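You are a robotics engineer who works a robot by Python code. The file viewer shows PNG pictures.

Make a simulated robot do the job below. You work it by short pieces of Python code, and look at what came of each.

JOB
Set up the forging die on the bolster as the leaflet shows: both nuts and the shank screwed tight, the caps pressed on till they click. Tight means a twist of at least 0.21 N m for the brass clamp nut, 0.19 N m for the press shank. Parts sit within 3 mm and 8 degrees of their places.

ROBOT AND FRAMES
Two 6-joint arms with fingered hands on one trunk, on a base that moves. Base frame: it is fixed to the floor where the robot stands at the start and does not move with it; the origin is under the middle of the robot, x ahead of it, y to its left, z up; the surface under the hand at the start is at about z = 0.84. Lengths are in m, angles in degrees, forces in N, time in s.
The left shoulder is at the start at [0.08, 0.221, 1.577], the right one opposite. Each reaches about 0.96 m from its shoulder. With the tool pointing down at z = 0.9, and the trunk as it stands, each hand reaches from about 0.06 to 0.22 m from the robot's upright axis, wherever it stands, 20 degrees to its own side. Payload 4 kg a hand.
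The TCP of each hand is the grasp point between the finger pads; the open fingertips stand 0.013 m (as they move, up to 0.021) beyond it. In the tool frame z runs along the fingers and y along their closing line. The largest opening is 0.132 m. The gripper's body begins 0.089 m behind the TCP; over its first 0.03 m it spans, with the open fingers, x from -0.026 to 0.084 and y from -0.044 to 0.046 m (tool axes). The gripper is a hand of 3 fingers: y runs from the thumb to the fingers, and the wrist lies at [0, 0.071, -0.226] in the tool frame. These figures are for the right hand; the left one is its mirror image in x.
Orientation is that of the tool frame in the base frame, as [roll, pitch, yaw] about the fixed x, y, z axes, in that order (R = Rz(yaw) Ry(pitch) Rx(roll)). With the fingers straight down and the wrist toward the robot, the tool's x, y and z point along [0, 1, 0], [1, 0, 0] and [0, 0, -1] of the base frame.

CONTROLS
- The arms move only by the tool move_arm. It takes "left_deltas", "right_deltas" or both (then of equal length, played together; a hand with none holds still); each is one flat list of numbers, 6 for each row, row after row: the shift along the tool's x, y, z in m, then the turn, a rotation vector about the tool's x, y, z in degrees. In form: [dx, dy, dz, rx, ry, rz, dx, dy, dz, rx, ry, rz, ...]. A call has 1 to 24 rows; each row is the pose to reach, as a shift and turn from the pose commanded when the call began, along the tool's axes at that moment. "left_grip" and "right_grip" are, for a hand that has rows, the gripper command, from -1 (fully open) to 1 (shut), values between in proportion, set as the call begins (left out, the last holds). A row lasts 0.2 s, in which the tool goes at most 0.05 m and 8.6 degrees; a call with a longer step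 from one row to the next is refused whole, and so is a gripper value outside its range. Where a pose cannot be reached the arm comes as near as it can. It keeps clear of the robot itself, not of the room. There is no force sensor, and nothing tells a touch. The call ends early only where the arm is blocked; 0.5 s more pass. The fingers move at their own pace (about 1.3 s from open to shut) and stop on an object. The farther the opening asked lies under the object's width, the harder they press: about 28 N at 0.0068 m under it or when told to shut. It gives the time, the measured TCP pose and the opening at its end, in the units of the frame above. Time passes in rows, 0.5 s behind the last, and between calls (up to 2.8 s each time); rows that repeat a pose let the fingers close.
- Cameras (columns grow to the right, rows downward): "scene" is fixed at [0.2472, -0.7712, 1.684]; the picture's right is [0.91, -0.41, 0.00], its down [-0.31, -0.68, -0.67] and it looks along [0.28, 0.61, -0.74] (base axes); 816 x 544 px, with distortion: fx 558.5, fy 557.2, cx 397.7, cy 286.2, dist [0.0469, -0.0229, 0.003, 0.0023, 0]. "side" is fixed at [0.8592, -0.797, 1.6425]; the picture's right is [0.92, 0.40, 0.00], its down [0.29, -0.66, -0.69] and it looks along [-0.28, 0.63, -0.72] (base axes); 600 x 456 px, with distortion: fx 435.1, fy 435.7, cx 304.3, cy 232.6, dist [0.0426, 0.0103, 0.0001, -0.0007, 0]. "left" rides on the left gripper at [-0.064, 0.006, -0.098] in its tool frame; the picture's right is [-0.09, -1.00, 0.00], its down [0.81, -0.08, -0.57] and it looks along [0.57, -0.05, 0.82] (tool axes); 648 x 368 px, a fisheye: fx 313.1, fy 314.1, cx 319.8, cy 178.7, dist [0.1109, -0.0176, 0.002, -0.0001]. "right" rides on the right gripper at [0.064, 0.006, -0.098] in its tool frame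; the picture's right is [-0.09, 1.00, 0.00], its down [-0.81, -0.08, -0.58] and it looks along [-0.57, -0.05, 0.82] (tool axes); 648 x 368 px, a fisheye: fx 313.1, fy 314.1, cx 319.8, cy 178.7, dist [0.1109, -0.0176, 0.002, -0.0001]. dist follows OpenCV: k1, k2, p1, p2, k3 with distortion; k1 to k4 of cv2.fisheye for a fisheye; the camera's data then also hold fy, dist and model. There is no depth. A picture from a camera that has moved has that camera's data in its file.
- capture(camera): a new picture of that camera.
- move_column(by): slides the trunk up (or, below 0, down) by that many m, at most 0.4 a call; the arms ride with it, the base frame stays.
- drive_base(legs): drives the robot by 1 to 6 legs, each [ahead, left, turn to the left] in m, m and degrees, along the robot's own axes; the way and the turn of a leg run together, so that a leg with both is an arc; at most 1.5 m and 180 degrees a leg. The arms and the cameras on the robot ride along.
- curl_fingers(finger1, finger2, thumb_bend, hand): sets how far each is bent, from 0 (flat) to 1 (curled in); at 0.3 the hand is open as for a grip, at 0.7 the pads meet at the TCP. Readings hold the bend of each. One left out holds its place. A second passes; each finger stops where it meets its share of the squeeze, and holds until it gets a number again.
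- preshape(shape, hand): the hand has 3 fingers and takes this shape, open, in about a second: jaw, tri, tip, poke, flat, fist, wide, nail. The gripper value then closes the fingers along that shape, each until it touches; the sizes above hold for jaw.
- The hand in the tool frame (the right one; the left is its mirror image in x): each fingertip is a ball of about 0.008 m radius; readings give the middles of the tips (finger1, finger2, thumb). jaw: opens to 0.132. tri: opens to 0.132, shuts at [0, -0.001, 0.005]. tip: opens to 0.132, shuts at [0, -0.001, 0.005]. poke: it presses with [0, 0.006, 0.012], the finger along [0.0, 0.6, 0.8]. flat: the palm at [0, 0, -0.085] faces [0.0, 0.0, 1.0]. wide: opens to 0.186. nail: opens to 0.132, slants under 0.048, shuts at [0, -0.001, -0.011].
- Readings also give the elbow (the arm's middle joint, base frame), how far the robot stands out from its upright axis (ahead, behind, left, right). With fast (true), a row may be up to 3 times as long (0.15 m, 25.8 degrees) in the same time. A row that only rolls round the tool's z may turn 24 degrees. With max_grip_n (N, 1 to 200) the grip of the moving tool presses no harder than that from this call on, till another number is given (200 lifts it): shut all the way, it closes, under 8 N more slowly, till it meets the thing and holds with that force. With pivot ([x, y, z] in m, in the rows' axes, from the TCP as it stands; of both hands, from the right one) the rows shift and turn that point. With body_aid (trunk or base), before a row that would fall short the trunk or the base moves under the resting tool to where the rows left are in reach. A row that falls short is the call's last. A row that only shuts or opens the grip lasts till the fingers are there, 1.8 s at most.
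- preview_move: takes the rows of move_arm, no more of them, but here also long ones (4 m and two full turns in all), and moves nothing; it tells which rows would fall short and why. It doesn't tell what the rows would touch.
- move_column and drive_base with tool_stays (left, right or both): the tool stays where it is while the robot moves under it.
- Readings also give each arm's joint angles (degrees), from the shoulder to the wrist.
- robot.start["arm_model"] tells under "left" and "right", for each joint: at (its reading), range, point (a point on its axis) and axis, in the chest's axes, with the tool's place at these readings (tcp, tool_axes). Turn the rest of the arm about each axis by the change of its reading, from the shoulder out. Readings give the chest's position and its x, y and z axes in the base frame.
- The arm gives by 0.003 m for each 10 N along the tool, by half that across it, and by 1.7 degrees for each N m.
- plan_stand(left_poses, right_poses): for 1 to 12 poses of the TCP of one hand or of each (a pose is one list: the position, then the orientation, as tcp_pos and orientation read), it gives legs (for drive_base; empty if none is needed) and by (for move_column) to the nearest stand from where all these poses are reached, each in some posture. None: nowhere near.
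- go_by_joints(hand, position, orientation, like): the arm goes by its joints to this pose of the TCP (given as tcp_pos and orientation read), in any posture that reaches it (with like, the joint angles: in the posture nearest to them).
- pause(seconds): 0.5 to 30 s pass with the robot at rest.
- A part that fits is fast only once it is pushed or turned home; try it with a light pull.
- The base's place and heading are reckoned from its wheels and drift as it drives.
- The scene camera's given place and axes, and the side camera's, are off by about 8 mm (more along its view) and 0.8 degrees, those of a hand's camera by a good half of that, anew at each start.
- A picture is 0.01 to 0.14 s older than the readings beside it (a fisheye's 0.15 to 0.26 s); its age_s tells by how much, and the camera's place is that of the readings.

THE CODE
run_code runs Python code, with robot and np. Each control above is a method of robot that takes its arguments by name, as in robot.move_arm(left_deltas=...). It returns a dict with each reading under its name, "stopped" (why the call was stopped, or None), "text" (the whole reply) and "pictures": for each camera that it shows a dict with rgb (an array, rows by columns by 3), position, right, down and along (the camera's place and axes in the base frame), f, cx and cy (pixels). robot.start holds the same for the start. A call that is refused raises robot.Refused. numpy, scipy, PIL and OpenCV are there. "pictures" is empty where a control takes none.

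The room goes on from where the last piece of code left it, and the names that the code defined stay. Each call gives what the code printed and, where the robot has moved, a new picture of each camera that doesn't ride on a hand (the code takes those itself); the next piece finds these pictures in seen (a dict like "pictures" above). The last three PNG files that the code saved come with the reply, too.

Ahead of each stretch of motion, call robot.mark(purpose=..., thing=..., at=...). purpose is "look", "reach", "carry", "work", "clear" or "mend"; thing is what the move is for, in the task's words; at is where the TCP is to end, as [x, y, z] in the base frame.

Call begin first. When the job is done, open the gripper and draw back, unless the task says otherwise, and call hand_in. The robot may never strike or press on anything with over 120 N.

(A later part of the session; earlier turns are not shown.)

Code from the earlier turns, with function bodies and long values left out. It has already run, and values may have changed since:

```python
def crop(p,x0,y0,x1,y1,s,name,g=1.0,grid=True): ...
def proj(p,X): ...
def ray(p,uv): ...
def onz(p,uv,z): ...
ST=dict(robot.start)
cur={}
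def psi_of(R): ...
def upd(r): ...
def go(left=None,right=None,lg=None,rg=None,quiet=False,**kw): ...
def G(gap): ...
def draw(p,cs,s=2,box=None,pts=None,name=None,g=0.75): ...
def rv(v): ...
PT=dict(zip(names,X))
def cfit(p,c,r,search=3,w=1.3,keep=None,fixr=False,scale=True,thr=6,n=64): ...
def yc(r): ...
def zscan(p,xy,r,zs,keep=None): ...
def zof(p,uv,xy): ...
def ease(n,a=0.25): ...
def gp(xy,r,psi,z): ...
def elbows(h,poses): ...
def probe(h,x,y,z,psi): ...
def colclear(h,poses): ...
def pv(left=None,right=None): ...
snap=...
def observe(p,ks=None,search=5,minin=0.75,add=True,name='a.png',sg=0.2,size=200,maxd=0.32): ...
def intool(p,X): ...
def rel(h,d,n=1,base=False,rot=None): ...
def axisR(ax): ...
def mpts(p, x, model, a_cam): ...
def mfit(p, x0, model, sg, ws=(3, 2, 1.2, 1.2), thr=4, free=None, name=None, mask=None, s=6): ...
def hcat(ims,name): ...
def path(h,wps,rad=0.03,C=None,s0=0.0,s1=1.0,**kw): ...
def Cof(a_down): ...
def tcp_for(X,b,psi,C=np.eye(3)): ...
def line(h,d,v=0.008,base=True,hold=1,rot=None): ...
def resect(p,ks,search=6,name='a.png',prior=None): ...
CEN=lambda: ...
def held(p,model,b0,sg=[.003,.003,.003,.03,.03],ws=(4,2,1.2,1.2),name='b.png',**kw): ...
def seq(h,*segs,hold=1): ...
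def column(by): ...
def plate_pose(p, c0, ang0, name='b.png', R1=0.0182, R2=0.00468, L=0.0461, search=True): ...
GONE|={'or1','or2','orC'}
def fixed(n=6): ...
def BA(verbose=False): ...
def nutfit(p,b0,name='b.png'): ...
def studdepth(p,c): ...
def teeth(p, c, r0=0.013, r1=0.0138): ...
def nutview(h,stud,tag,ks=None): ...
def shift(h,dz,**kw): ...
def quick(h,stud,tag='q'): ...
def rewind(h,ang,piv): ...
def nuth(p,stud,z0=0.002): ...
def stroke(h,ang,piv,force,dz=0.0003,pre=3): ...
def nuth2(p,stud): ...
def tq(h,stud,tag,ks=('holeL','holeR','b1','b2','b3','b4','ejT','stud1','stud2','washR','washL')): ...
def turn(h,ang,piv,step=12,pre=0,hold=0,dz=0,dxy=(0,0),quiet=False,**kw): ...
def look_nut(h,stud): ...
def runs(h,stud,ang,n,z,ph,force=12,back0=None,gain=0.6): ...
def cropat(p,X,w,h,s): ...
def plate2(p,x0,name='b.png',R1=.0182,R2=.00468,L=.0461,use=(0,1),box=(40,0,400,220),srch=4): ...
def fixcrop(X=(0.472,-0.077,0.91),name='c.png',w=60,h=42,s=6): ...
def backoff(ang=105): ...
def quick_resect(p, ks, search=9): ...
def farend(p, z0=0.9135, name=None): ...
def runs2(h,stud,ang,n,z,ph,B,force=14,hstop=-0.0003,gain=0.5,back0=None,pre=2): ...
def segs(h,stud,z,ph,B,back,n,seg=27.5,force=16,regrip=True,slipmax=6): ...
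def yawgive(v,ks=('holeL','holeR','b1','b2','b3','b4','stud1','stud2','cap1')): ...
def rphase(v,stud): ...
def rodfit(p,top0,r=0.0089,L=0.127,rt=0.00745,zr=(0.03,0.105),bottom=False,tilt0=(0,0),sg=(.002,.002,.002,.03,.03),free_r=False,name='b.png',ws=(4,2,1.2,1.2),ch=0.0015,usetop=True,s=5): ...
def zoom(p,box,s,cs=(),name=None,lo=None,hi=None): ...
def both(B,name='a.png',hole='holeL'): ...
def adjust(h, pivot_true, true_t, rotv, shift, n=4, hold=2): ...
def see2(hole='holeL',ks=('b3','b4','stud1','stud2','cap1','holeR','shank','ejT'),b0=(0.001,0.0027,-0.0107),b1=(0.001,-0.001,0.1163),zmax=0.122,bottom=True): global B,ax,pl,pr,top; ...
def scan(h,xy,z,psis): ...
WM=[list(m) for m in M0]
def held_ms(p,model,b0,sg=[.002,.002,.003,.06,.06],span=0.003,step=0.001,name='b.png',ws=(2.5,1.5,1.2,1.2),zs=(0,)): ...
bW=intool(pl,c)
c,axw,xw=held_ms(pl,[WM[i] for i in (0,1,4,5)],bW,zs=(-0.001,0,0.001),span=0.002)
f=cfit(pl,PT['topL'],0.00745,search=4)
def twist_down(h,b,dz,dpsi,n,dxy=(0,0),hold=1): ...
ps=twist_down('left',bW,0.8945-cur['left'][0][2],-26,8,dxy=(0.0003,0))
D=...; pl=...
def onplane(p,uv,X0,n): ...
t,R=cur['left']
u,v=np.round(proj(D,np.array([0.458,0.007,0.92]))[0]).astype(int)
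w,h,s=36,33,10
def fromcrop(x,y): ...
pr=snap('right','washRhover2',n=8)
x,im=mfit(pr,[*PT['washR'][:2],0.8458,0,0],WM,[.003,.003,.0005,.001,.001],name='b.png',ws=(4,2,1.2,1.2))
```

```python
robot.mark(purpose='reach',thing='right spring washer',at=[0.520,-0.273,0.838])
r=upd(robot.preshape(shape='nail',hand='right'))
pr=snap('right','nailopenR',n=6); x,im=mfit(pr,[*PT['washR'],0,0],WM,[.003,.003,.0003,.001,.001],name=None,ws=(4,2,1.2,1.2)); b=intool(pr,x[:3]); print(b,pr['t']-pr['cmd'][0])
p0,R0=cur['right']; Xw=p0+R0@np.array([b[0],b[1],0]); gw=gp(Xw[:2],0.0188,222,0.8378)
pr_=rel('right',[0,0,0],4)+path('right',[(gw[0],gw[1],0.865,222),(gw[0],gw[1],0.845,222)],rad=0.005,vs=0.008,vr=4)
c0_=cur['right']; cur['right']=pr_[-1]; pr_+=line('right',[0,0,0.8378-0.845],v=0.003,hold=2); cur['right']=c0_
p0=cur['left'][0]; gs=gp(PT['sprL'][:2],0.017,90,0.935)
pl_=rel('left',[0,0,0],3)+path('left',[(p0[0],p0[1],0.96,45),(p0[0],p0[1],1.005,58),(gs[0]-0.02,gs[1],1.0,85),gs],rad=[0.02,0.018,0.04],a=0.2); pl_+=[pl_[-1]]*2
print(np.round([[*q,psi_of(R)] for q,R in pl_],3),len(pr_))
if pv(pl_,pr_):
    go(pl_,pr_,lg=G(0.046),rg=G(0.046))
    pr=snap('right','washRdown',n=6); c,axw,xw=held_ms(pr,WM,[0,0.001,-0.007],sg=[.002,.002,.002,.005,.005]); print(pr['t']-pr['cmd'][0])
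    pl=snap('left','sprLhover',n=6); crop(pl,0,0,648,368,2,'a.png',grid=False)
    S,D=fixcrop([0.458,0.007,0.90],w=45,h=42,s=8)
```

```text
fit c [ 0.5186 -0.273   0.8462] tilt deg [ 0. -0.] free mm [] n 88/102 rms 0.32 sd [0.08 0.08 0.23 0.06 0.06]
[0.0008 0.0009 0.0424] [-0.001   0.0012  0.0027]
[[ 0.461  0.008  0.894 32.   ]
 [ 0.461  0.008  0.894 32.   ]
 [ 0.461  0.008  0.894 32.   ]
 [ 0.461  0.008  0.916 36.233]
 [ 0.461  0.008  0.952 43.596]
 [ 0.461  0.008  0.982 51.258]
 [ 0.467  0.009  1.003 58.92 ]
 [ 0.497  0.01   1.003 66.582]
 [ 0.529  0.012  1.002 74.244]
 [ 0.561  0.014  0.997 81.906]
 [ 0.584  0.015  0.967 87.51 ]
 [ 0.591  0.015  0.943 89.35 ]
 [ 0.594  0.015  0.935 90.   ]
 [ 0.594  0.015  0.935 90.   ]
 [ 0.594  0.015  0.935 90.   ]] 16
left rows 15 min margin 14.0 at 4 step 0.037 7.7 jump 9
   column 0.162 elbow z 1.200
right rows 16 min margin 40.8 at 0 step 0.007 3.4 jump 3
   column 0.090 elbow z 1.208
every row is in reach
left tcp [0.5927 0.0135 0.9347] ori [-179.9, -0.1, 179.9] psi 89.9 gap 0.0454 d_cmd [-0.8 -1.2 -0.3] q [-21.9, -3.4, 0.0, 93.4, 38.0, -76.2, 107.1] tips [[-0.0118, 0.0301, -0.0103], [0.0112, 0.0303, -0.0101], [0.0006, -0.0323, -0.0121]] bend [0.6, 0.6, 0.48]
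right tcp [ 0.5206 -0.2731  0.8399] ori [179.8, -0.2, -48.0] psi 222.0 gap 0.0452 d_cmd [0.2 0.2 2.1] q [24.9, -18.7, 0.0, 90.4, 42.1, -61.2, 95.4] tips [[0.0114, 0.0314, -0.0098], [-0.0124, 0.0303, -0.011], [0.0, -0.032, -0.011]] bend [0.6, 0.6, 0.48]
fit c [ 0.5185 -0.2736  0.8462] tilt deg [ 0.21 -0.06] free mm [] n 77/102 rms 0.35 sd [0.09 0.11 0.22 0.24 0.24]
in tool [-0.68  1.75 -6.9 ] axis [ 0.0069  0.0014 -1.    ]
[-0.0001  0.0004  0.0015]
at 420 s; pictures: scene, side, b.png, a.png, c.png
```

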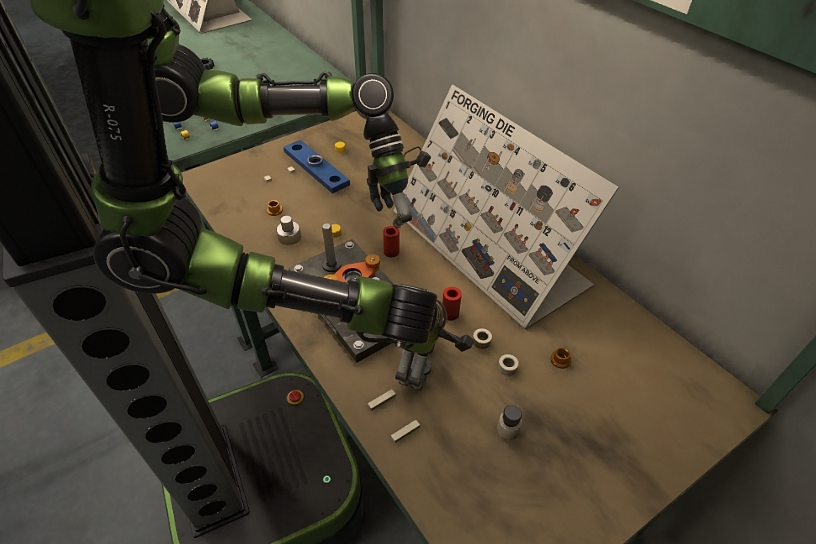

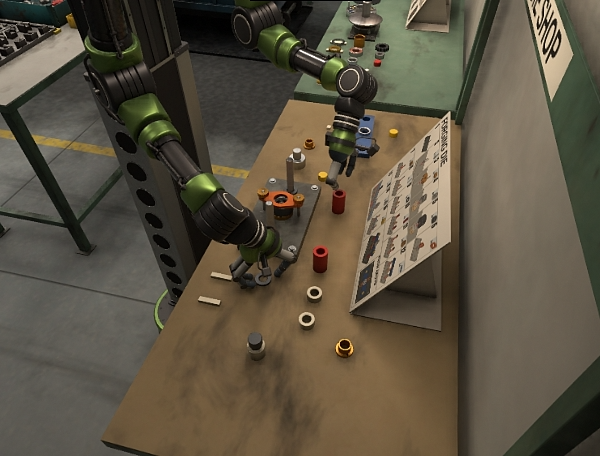

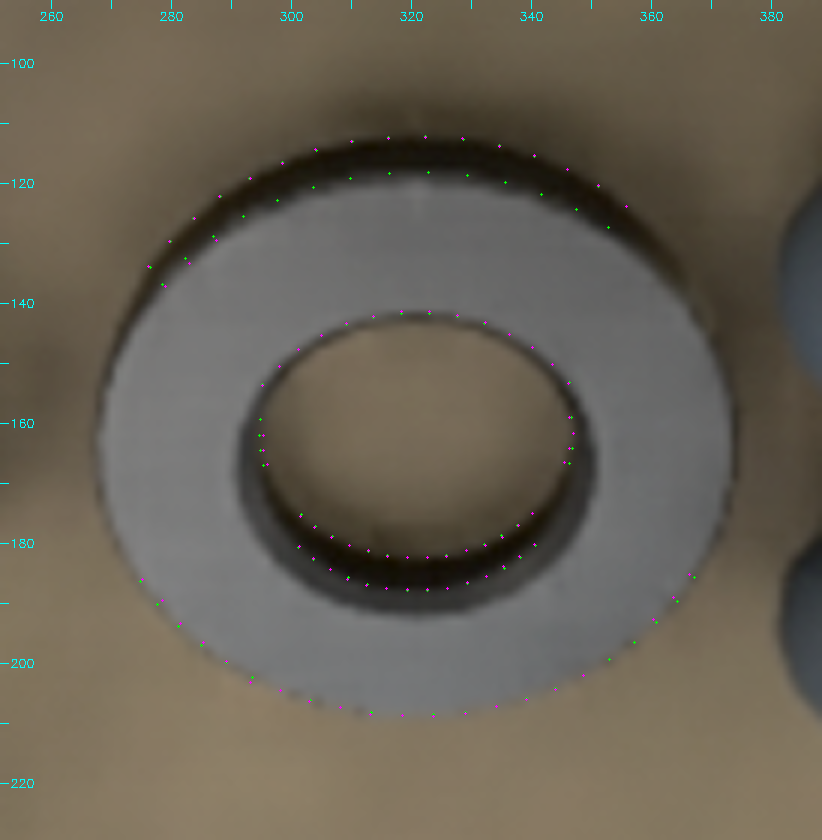

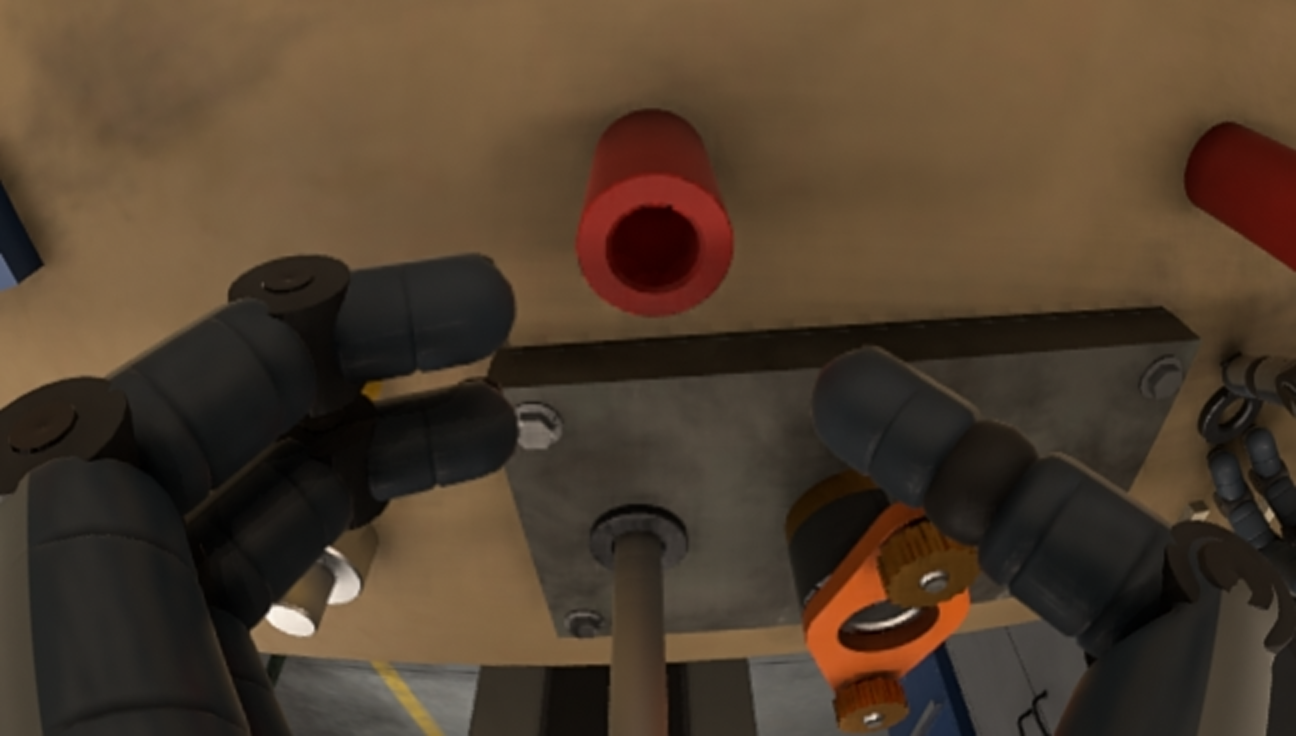

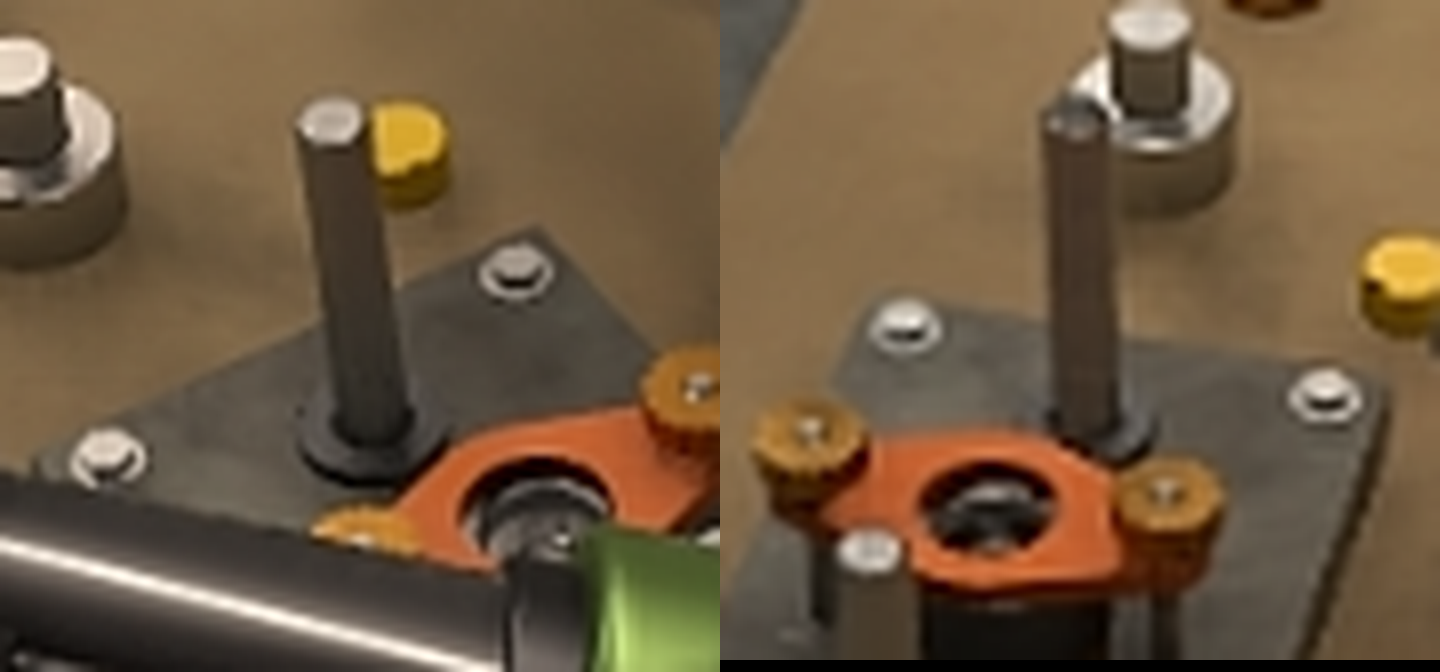

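```python
ps=line('right',[0,0,-0.0016],hold=5); go(right=ps,rg=1.0,max_grip_n=5)
pr=snap('right','washRgrip',n=6); c,axw,xw=held_ms(pr,WM,[0,0.0,-0.0078],name='a.png'); bW=intool(pr,c)
if abs(ST['right_finger_gap']-0.029)<0.004:
    robot.mark(purpose='carry',thing='right spring washer',at=[0.486,-0.160,0.894])
    go(right=rel('right',[0,0,0.024],3,base=True))
    pr=snap('right','washRlift',n=6); c,axw,xw=held_ms(pr,WM,[0,-0.0015,-0.005],zs=(-0.002,-0.001,0,0.001)); bW=intool(pr,c)
```

```text
right tcp [ 0.5211 -0.274   0.8379] ori [179.9, -0.2, -48.0] psi 222.0 gap 0.0301 d_cmd [ 0.7 -0.7  1.7] q [25.1, -18.6, 0.0, 90.1, 42.3, -61.1, 95.0] tips [[0.0121, 0.022, -0.0111], [-0.0112, 0.0236, -0.0102], [0.0002, -0.0239, -0.0129]] bend [0.67, 0.66, 0.48]
fit c [ 0.5201 -0.2725  0.8451] tilt deg [ 0.76 -0.81] free mm [] n 83/102 rms 0.27 sd [0.1  0.15 0.3  0.45 0.41]
in tool [-0.98 -0.08 -7.03] axis [ 0.0223  0.001  -0.9998]
right tcp [ 0.5208 -0.2724  0.8606] ori [179.8, -0.2, -48.0] psi 222.0 gap 0.0129 d_cmd [0.4 0.9 0.4] q [25.0, -20.1, 0.0, 95.3, 40.9, -63.9, 98.0] tips [[0.0119, 0.0138, -0.0107], [-0.0124, 0.0152, -0.0112], [-0.0008, -0.0161, -0.0127]] bend [0.72, 0.71, 0.52]
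fit c [ 0.5245 -0.2727  0.8652] tilt deg [-4.05 -1.91] free mm [] n 20/102 rms 0.46 sd [0.2  0.41 0.82 1.11 1.18]
in tool [ 3.02 -2.99 -4.14] axis [-0.02    0.078  -0.9968]
at 423 s; pictures: scene, side, a.png, b.png
```

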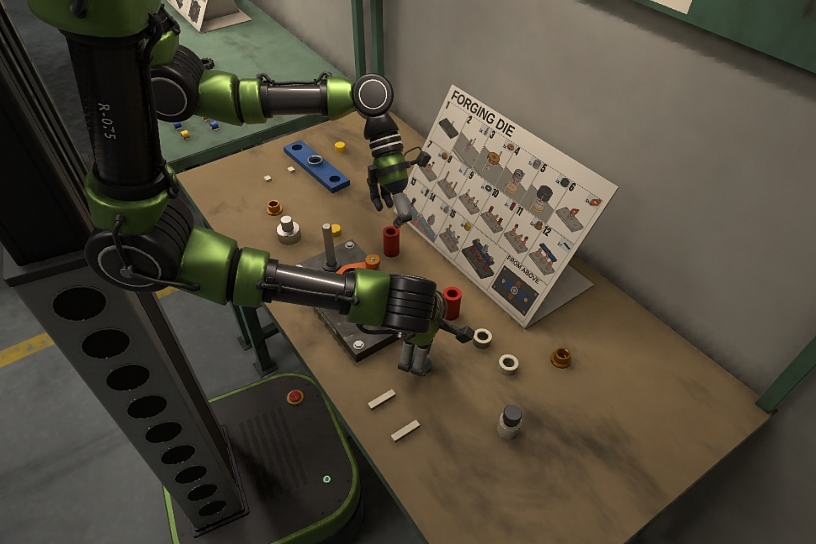

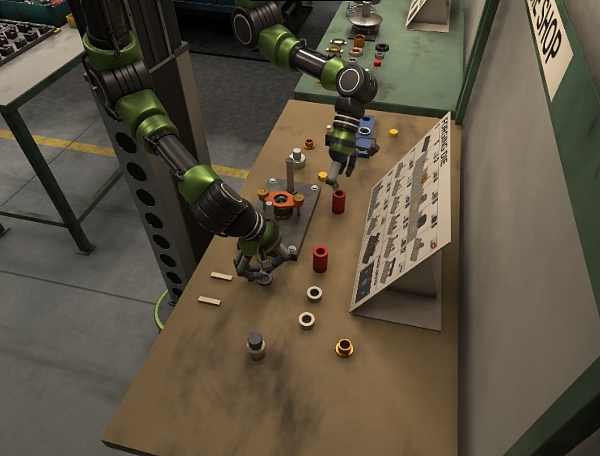

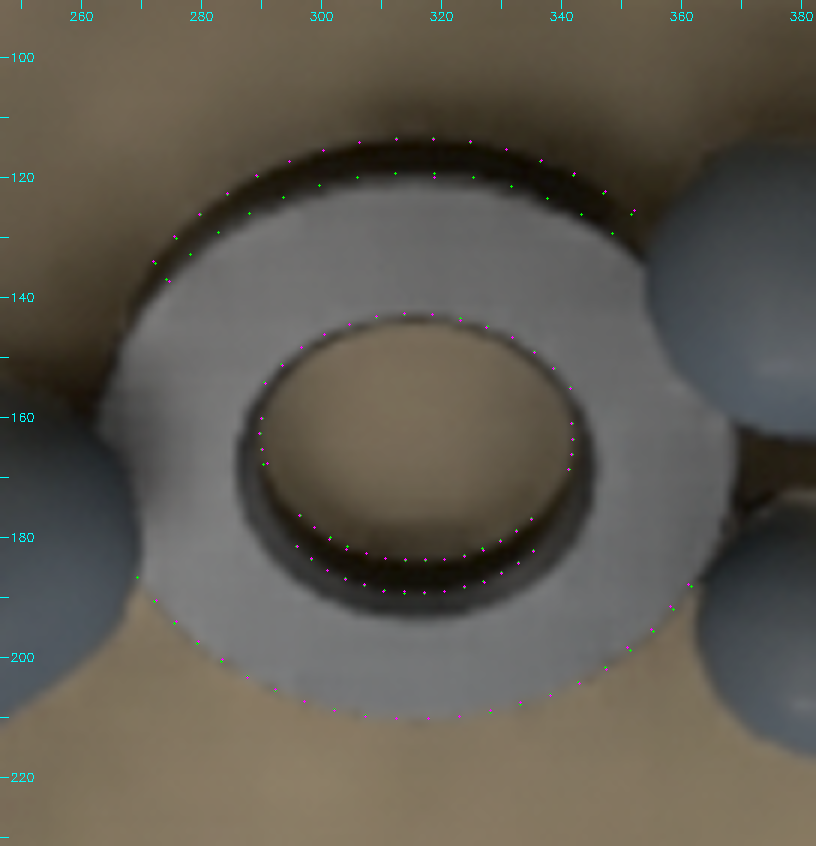

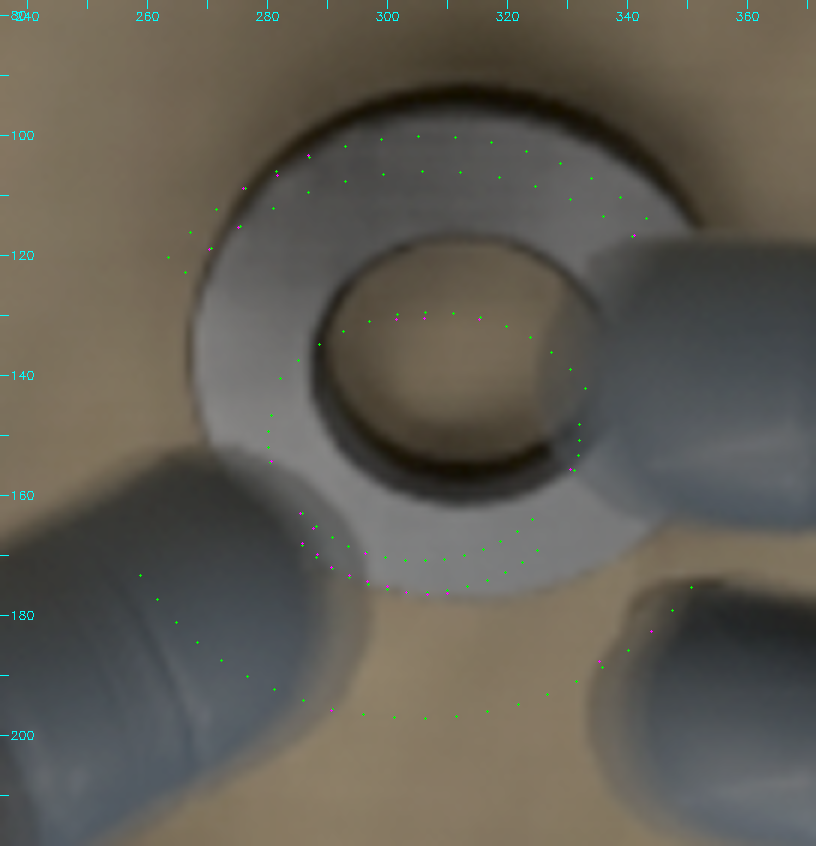

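```python
pr=snap('right','washRagain',n=6)
c,axw,xw=held_ms(pr,[WM[i] for i in (2,3,4,5)],[-0.001,-0.002,0.0150],sg=[.002,.002,.0005,.003,.003],span=0.004); b=intool(pr,c); print(c,pr['t']-pr['cmd'][0])
robot.mark(purpose='mend',thing='right spring washer',at=[0.520,-0.272,0.837])
p0,R0=cur['right']; Xw=p0+R0@np.array([b[0],b[1],0]); Cw=rv(np.radians([-1.5,0,0]))
gw=tcp_for([Xw[0],Xw[1],0.846],[0,0.0005,-0.0090],222,Cw); print(gw)
pr_=rel('right',[0,0,0],2)+path('right',[(gw[0],gw[1],0.853,222),(gw[0],gw[1],0.843,222)],rad=0.003,vs=0.006,C=Cw,s1=0.5)
c0_=cur['right']; cur['right']=pr_[-1]; pr_+=line('right',[0,0,gw[2]-0.843],v=0.003,hold=2); cur['right']=c0_
if pv(None,pr_):
    go(right=pr_,rg=G(0.046),max_grip_n=8)
    pr=snap('right','washRdown2',n=6); c,axw,xw=held_ms(pr,WM,[0,0.0005,-0.0075],sg=[.002,.002,.002,.02,.02],name='a.png'); print(pr['t']-pr['cmd'][0])
```

```text
fit c [ 0.5209 -0.2708  0.8462] tilt deg [0.05 0.26] free mm [] n 52/58 rms 0.30 sd [0.08 0.13 0.27 0.17 0.17]
in tool [-0.84 -1.63 14.92] axis [-0.0003 -0.0002 -1.    ]
[ 0.5209 -0.2708  0.8462] [-0.0001  0.0009  0.0009]
(np.float64(0.5211974722500367), np.float64(-0.27144790732715934), np.float64(0.836989995601066), 222)
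right rows 11 min margin 46.7 at 0 step 0.005 0.8 jump 1
   column 0.091 elbow z 1.208
every row is in reach
right tcp [ 0.5212 -0.2713  0.839 ] ori [178.7, 0.0, -48.1] psi 221.9 gap 0.0456 d_cmd [0.  0.1 2. ] q [23.5, -18.4, 0.0, 90.4, 40.7, -60.8, 97.4] tips [[0.0124, 0.0309, -0.0106], [-0.0122, 0.0309, -0.0099], [-0.0005, -0.0321, -0.0124]] bend [0.6, 0.6, 0.48]
fit c [ 0.5207 -0.2715  0.846 ] tilt deg [ 0.56 -0.65] free mm [] n 84/102 rms 0.32 sd [0.11 0.13 0.3  0.4  0.43]
in tool [-0.02  1.13 -6.21] axis [ 0.015   0.0229 -0.9996]
[0.0002 0.0006 0.0028]
at 426 s; pictures: scene, side, b.png, a.png
```

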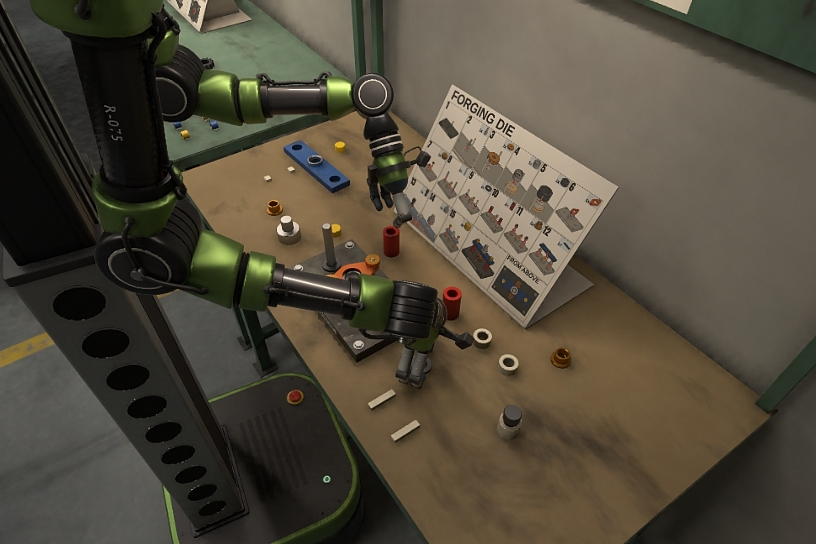

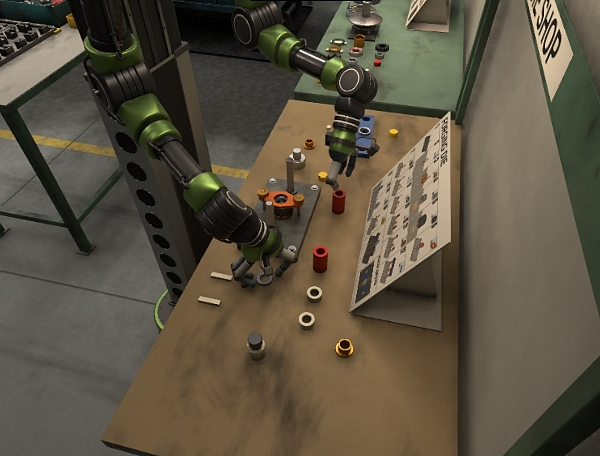

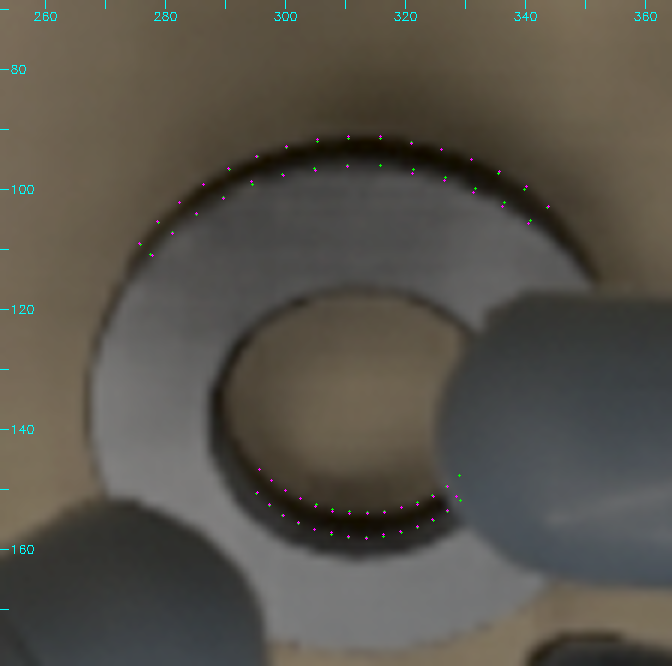

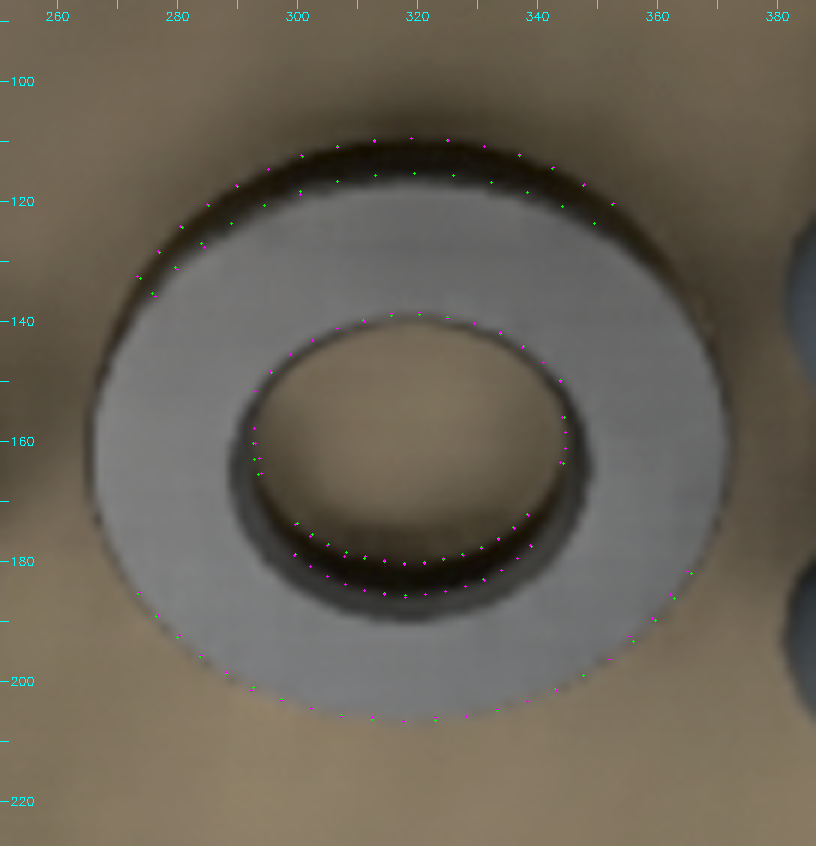

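```python
ps=line('right',[0,0,-0.0008],hold=6); go(right=ps,rg=1.0,max_grip_n=8)
pr=snap('right','washRgrip2',n=4); c,axw,xw=held_ms(pr,WM,[0,0.0,-0.0072],name='a.png')
robot.mark(purpose='carry',thing='right spring washer',at=[0.486,-0.160,0.894])
p0,R0=cur['right']; zs=[.001,.002,.003,.0038,.0046,.0054,.0064,.008,.011,.016]
go(right=[(p0+[0,0,z_],R0) for z_ in zs])
pr=snap('right','washRlift2',n=6); c,axw,xw=held_ms(pr,WM,[0,-0.0015,-0.005],zs=(-0.002,-0.001,0,0.001)); bW=intool(pr,c)
```

```text
right tcp [ 0.5217 -0.2717  0.8392] ori [178.5, 0.0, -48.0] psi 222.0 gap 0.0296 d_cmd [ 0.5 -0.3  3. ] q [23.4, -18.3, 0.0, 90.2, 40.5, -60.6, 97.6] tips [[0.0117, 0.0214, -0.0107], [-0.0119, 0.0227, -0.0105], [0.0007, -0.0246, -0.0129]] bend [0.67, 0.66, 0.48]
fit c [ 0.521  -0.2707  0.8462] tilt deg [ 0.37 -0.73] free mm [] n 85/102 rms 0.27 sd [0.11 0.14 0.29 0.4  0.4 ]
in tool [-0.51 -0.33 -7.29] axis [ 0.0137  0.0292 -0.9995]
right tcp [ 0.5221 -0.2725  0.8547] ori [178.5, 0.0, -48.0] psi 222.0 gap 0.0269 d_cmd [ 0.9 -1.1  2.5] q [23.5, -19.3, 0.0, 93.7, 39.6, -62.6, 99.3] tips [[0.0127, 0.0195, -0.0111], [-0.0115, 0.0218, -0.0109], [-0.0003, -0.0218, -0.0139]] bend [0.68, 0.68, 0.48]
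fit c [ 0.5231 -0.2709  0.8591] tilt deg [3.35 1.8 ] free mm [] n 80/102 rms 0.38 sd [0.12 0.15 0.32 0.48 0.45]
in tool [-0.38 -2.31 -5.45] axis [ 0.0161 -0.0386 -0.9991]
at 431 s; pictures: scene, side, a.png, b.png
```

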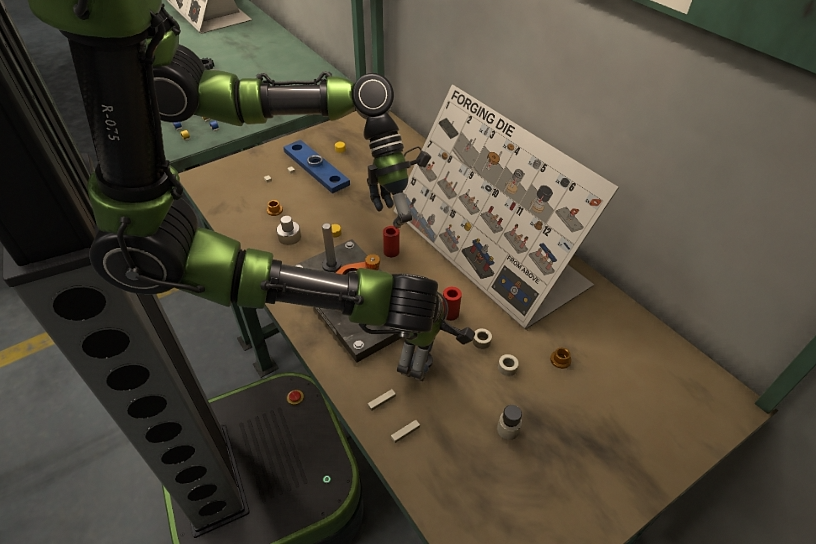

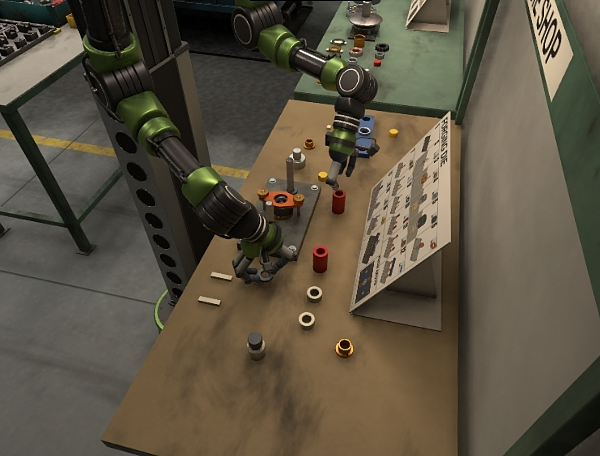

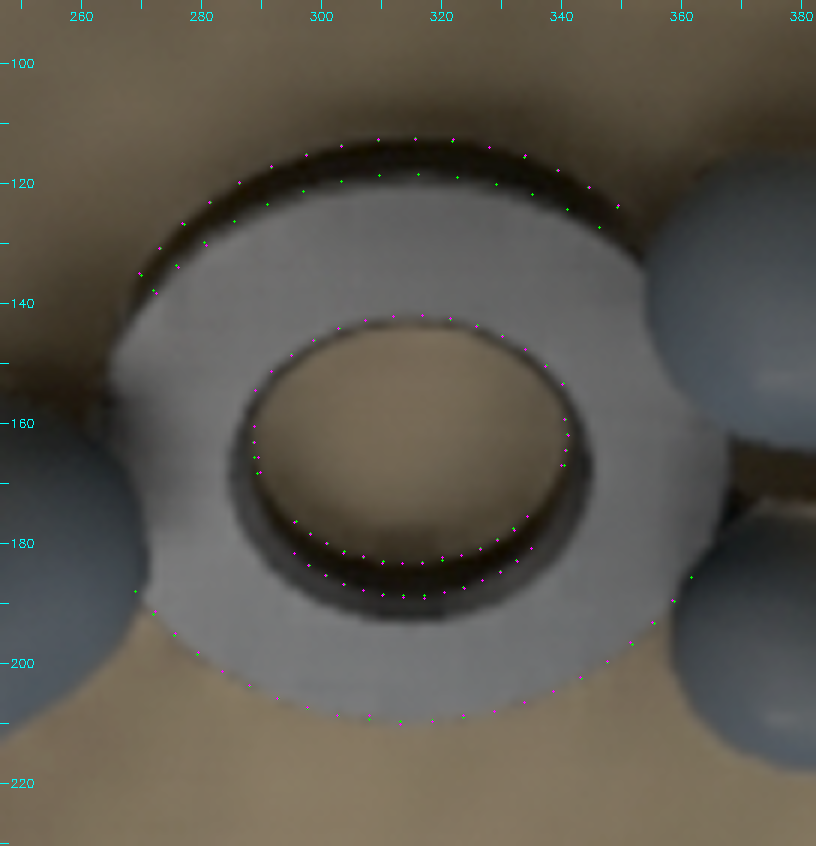

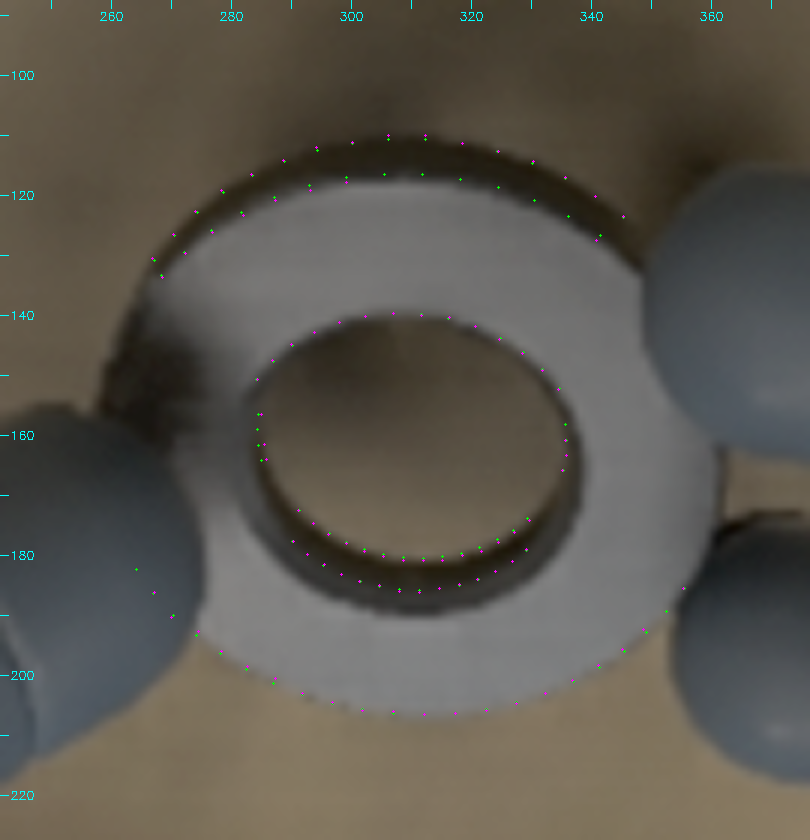

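```python
aW=pr['Rt'].T@axw; Cw=Cof(-aW*[0.8,0.8,1]); p0=cur['right'][0]
tw=np.array(tcp_for(PT['topR']+[0,0,0.0105],bW,220,Cw)); tw[:2]+=[0.0003,-0.0002]
ps=path('right',[(p0[0],p0[1]+0.004,0.92,222),(0.512,-0.235,0.996,222),(tw[0],tw[1],0.996,220),tuple(tw)],rad=[0.03,0.025,0.012],vs=0.03,vr=6.5,a=0.25,C=Cw); ps+=[ps[-1]]*2
print(np.round([[*q,psi_of(R)] for q,R in ps],3))
if pv(None,ps):
    go(right=ps); GONE.add('washR') if isinstance(GONE,set) else GONE.append('washR')
    pr=snap('right','washRover',n=8); quick_resect(pr,['b1','b2','b3','b4','stud1','stud2','sprR','ejT','topL'],search=6)
    c,axw,xw=held_ms(pr,[WM[i] for i in (0,1,2,4,5)],bW,zs=(-0.001,0,0.001),span=0.002); print(c-PT['topR'])
    draw(pr,[(PT['topR'],.00745),(PT['holeR'],.00915),(PT['topL'],.00745)],3,(150,40,480,280),name='a.png')
```

```text
[[  0.521  -0.271   0.865 222.   ]
 [  0.521  -0.269   0.888 221.999]
 [  0.521  -0.266   0.915 221.999]
 [  0.519  -0.258   0.942 221.999]
 [  0.516  -0.248   0.967 222.   ]
 [  0.511  -0.233   0.989 221.873]
 [  0.502  -0.209   0.996 221.289]
 [  0.493  -0.184   0.996 220.613]
 [  0.486  -0.166   0.995 220.115]
 [  0.485  -0.162   0.984 220.011]
 [  0.485  -0.162   0.98  220.011]
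 [  0.485  -0.162   0.98  220.011]
 [  0.485  -0.162   0.98  220.011]]
right rows 13 min margin 21.5 at 8 step 0.027 0.8 jump 7
   column 0.075 elbow z 1.210
every row is in reach
right tcp [ 0.4859 -0.1622  0.9818] ori [-178.3, -0.7, -50.0] psi 220.0 gap 0.0265 d_cmd [1.3 0.2 1.8] q [-4.4, -34.1, 0.0, 123.9, 27.1, -56.6, 135.7] tips [[0.0127, 0.0195, -0.0111], [-0.0115, 0.0218, -0.0109], [-0.0003, -0.0218, -0.0139]] bend [0.68, 0.68, 0.48]
view 162 ['b1', 'b3', 'stud1'] res px 0.32 d [-1.76 -0.06 -1.04 -0.07 -0.1  -0.03] true-cmd [-1.24  0.51  1.24]
fit c [ 0.4852 -0.161   0.9887] tilt deg [1.05 4.07] free mm [] n 60/80 rms 0.42 sd [0.09 0.19 0.34 0.52 0.43]
in tool [ 0.56 -2.23 -7.41] axis [-0.0286 -0.0904 -0.9955]
[-0.0005 -0.0005  0.0137]
at 433 s; pictures: scene, side, b.png, a.png
```

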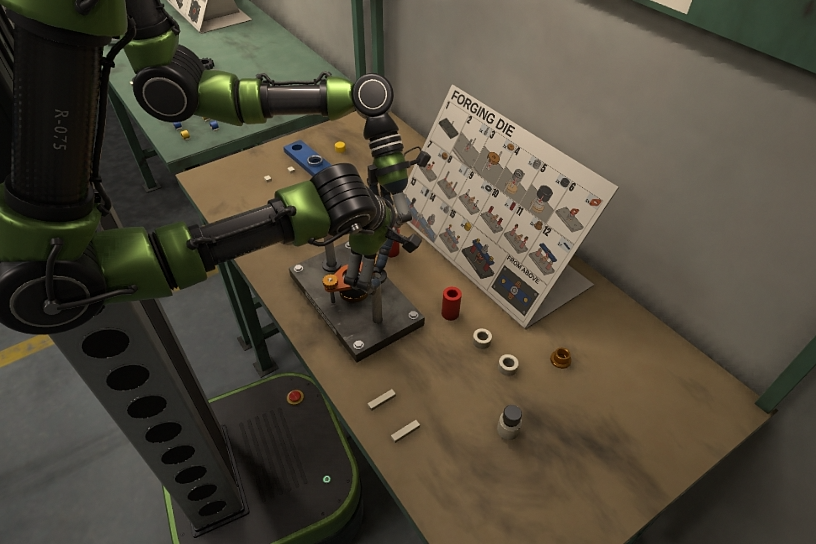

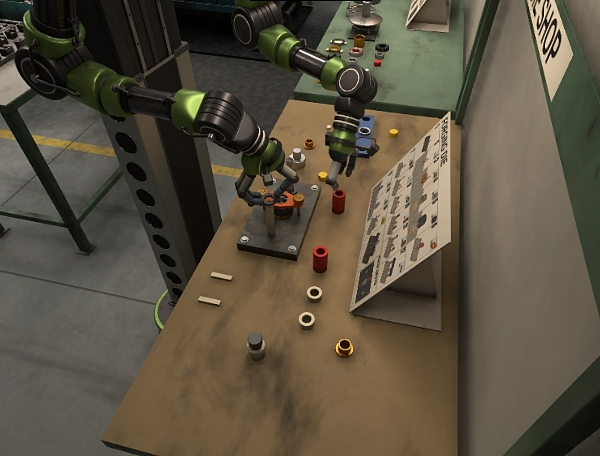

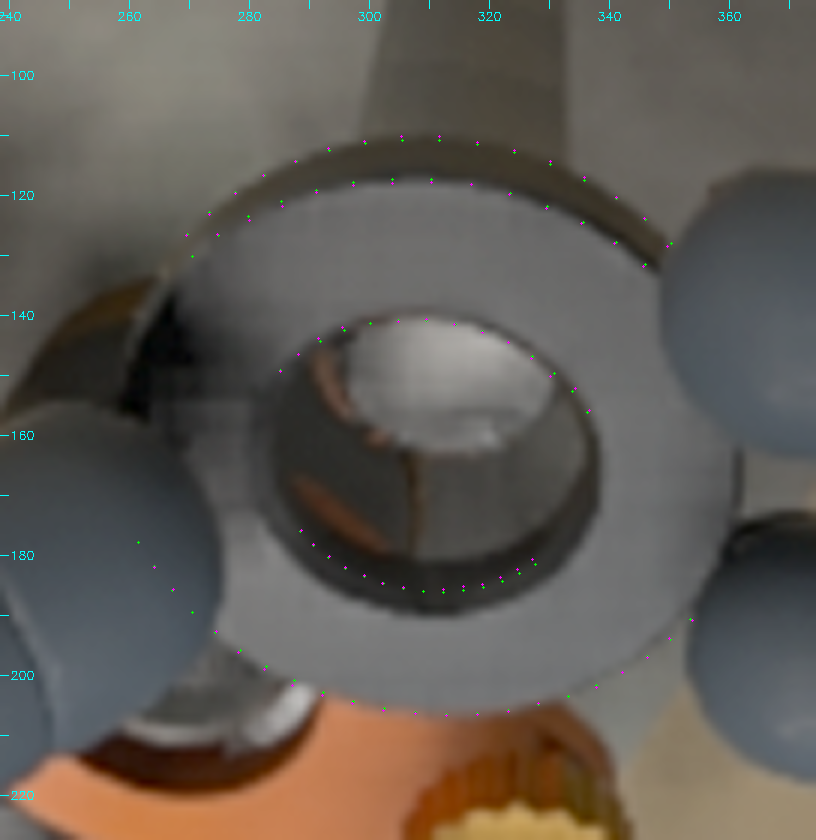

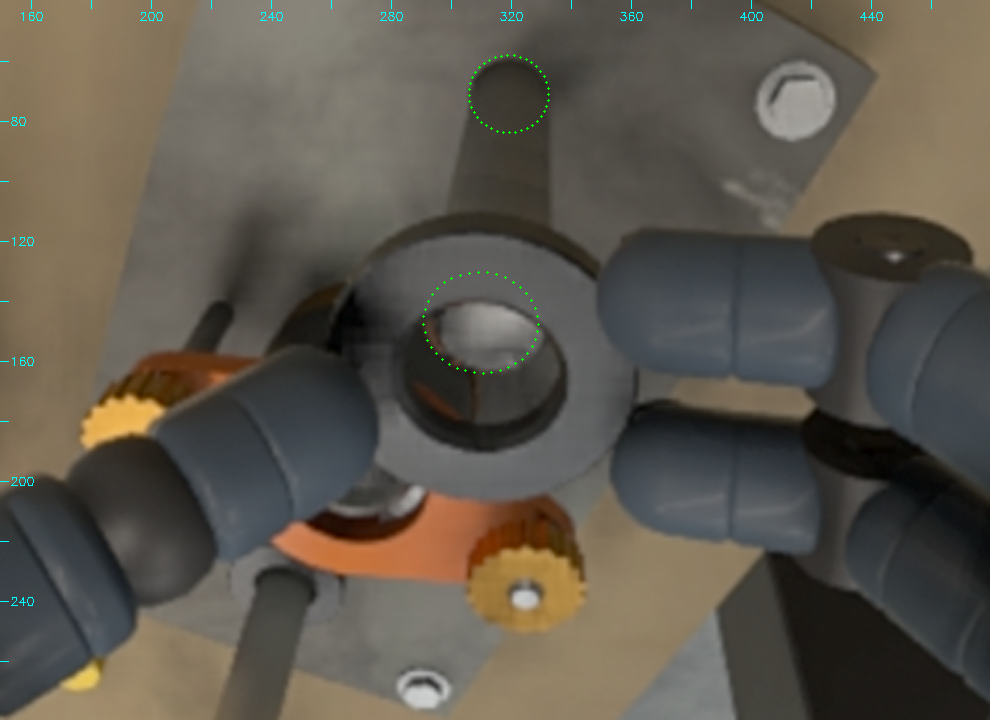

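```python
Xw=pr['t']+pr['Rt']@np.array([-0.0002,-0.0023,-0.0058]); Xp=PT['topR']+pr['Rt']@np.array([0.0004,0.0004,0]); d=Xp-Xw; print(d)
ps=seq('right',([d[0]*.8,d[1]*.8,-0.004],0.004),([0,0,-0.015],0.004),hold=0); go(right=ps)
pr=snap('right','washRon',n=6); quick_resect(pr,['b1','b2','b3','b4','stud1','stud2'],search=6)
f=cfit(pr,PT['topR'],0.00745,search=4); print(f['c']-PT['topR'],f['r'],f['inl'],intool(pr,f['c']))
draw(pr,[(f['c'],.00745),(PT['holeR'],.00915)],3,(150,40,480,280),name='a.png');
```

```text
[ 0.0008 -0.0007 -0.0121]
right tcp [ 0.486  -0.163   0.9638] ori [-178.3, -0.7, -49.9] psi 220.1 gap 0.0265 d_cmd [0.7 0.  2.8] q [-4.2, -33.5, 0.0, 120.4, 28.2, -54.3, 133.8] tips [[0.0127, 0.0195, -0.0111], [-0.0115, 0.0218, -0.0109], [-0.0003, -0.0218, -0.0139]] bend [0.68, 0.68, 0.48]
view 163 ['b1', 'stud1'] res px 0.11 d [-1.46  2.48 -0.34  0.05 -0.03  0.25] true-cmd [-0.79  1.82  2.04]
[ 0.0006 -0.0007  0.    ] 0.007299899056220505 1.0 [ 0.0013 -0.0017 -0.0119]
at 435 s; pictures: scene, side, a.png
```

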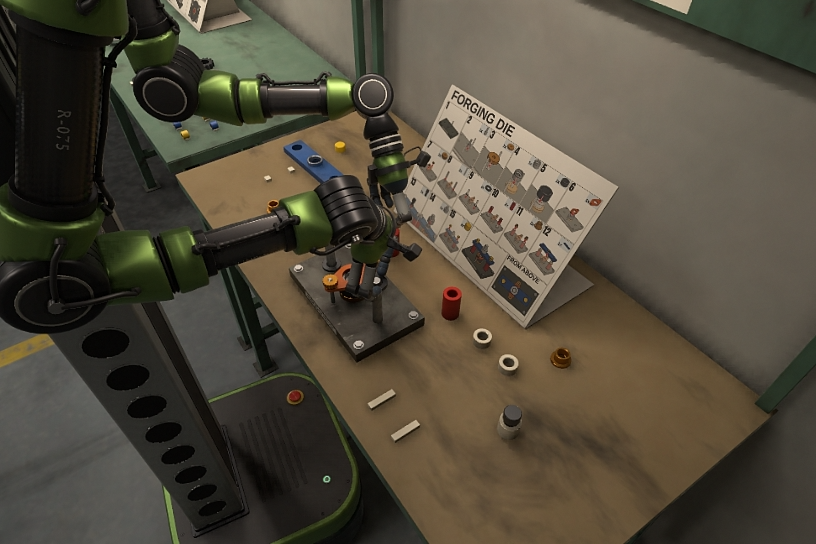

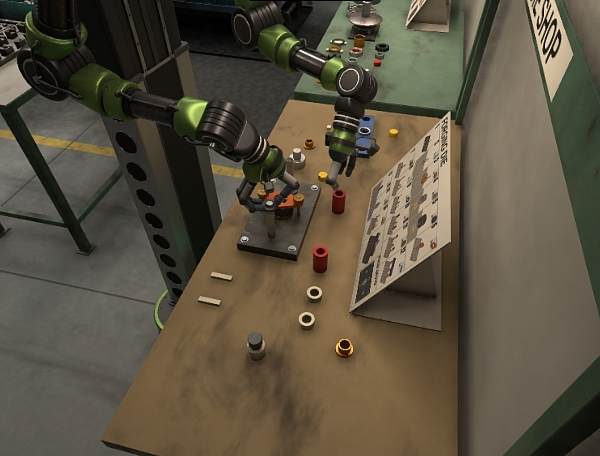

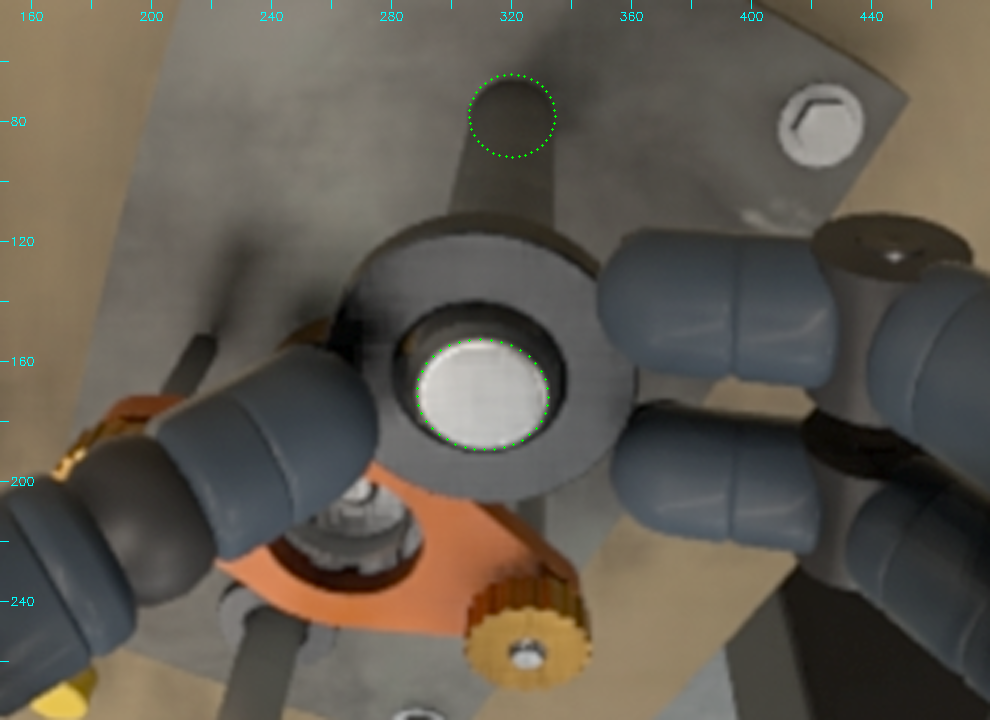

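```python
ps=twist_down('right',[-0.0002,-0.0023,-0.0058],0.8935-cur['right'][0][2],-7,8,dxy=(-0.0002,0.0004))
if pv(None,ps):
    go(right=ps)
    pr=snap('right','washRbottom',n=4); crop(pr,0,0,648,368,2,'a.png',grid=False)
    pl=snap('left','sprLhover2',n=8); quick_resect(pl,['b3','b4','b2','stud2'],search=4)
    SM=[(0,0.0097,0,360,32),(0,0.0168,0,360,40),(-0.0595,0.0168,-60,60,16)]
    x,im=mfit(pl,[*PT['sprL'],0,0],SM,[.003,.003,.001,.001,.001],free=[(0,1),([1,2],1),(2,0)],name='b.png',ws=(4,2,1.2,1.2)); print(intool(pl,x[:3]),pl['t']-pl['cmd'][0])
```

```text
right rows 9 min margin 28.4 at 0 step 0.011 1.2 jump 2
   column 0.129 elbow z 1.235
every row is in reach
right tcp [ 0.4847 -0.1622  0.8956] ori [-178.3, -0.7, -56.8] psi 213.2 gap 0.0265 d_cmd [-0.2  0.2  2.1] q [-7.5, -31.6, 0.0, 107.8, 25.6, -40.2, 139.7] tips [[0.0127, 0.0195, -0.0111], [-0.0115, 0.0218, -0.0109], [-0.0003, -0.0218, -0.0139]] bend [0.68, 0.68, 0.48]
no marks
fit c [0.5932 0.0148 0.9006] tilt deg [-0.02 -0.  ] free mm [ 1.   -0.01 -2.03] n 76/88 rms 0.30 sd [0.45 0.08 0.97 0.06 0.05]
[-0.0011  0.0003  0.0354] [-0.0014 -0.0001  0.0009]
at 437 s; pictures: scene, side, a.png, b.png
```

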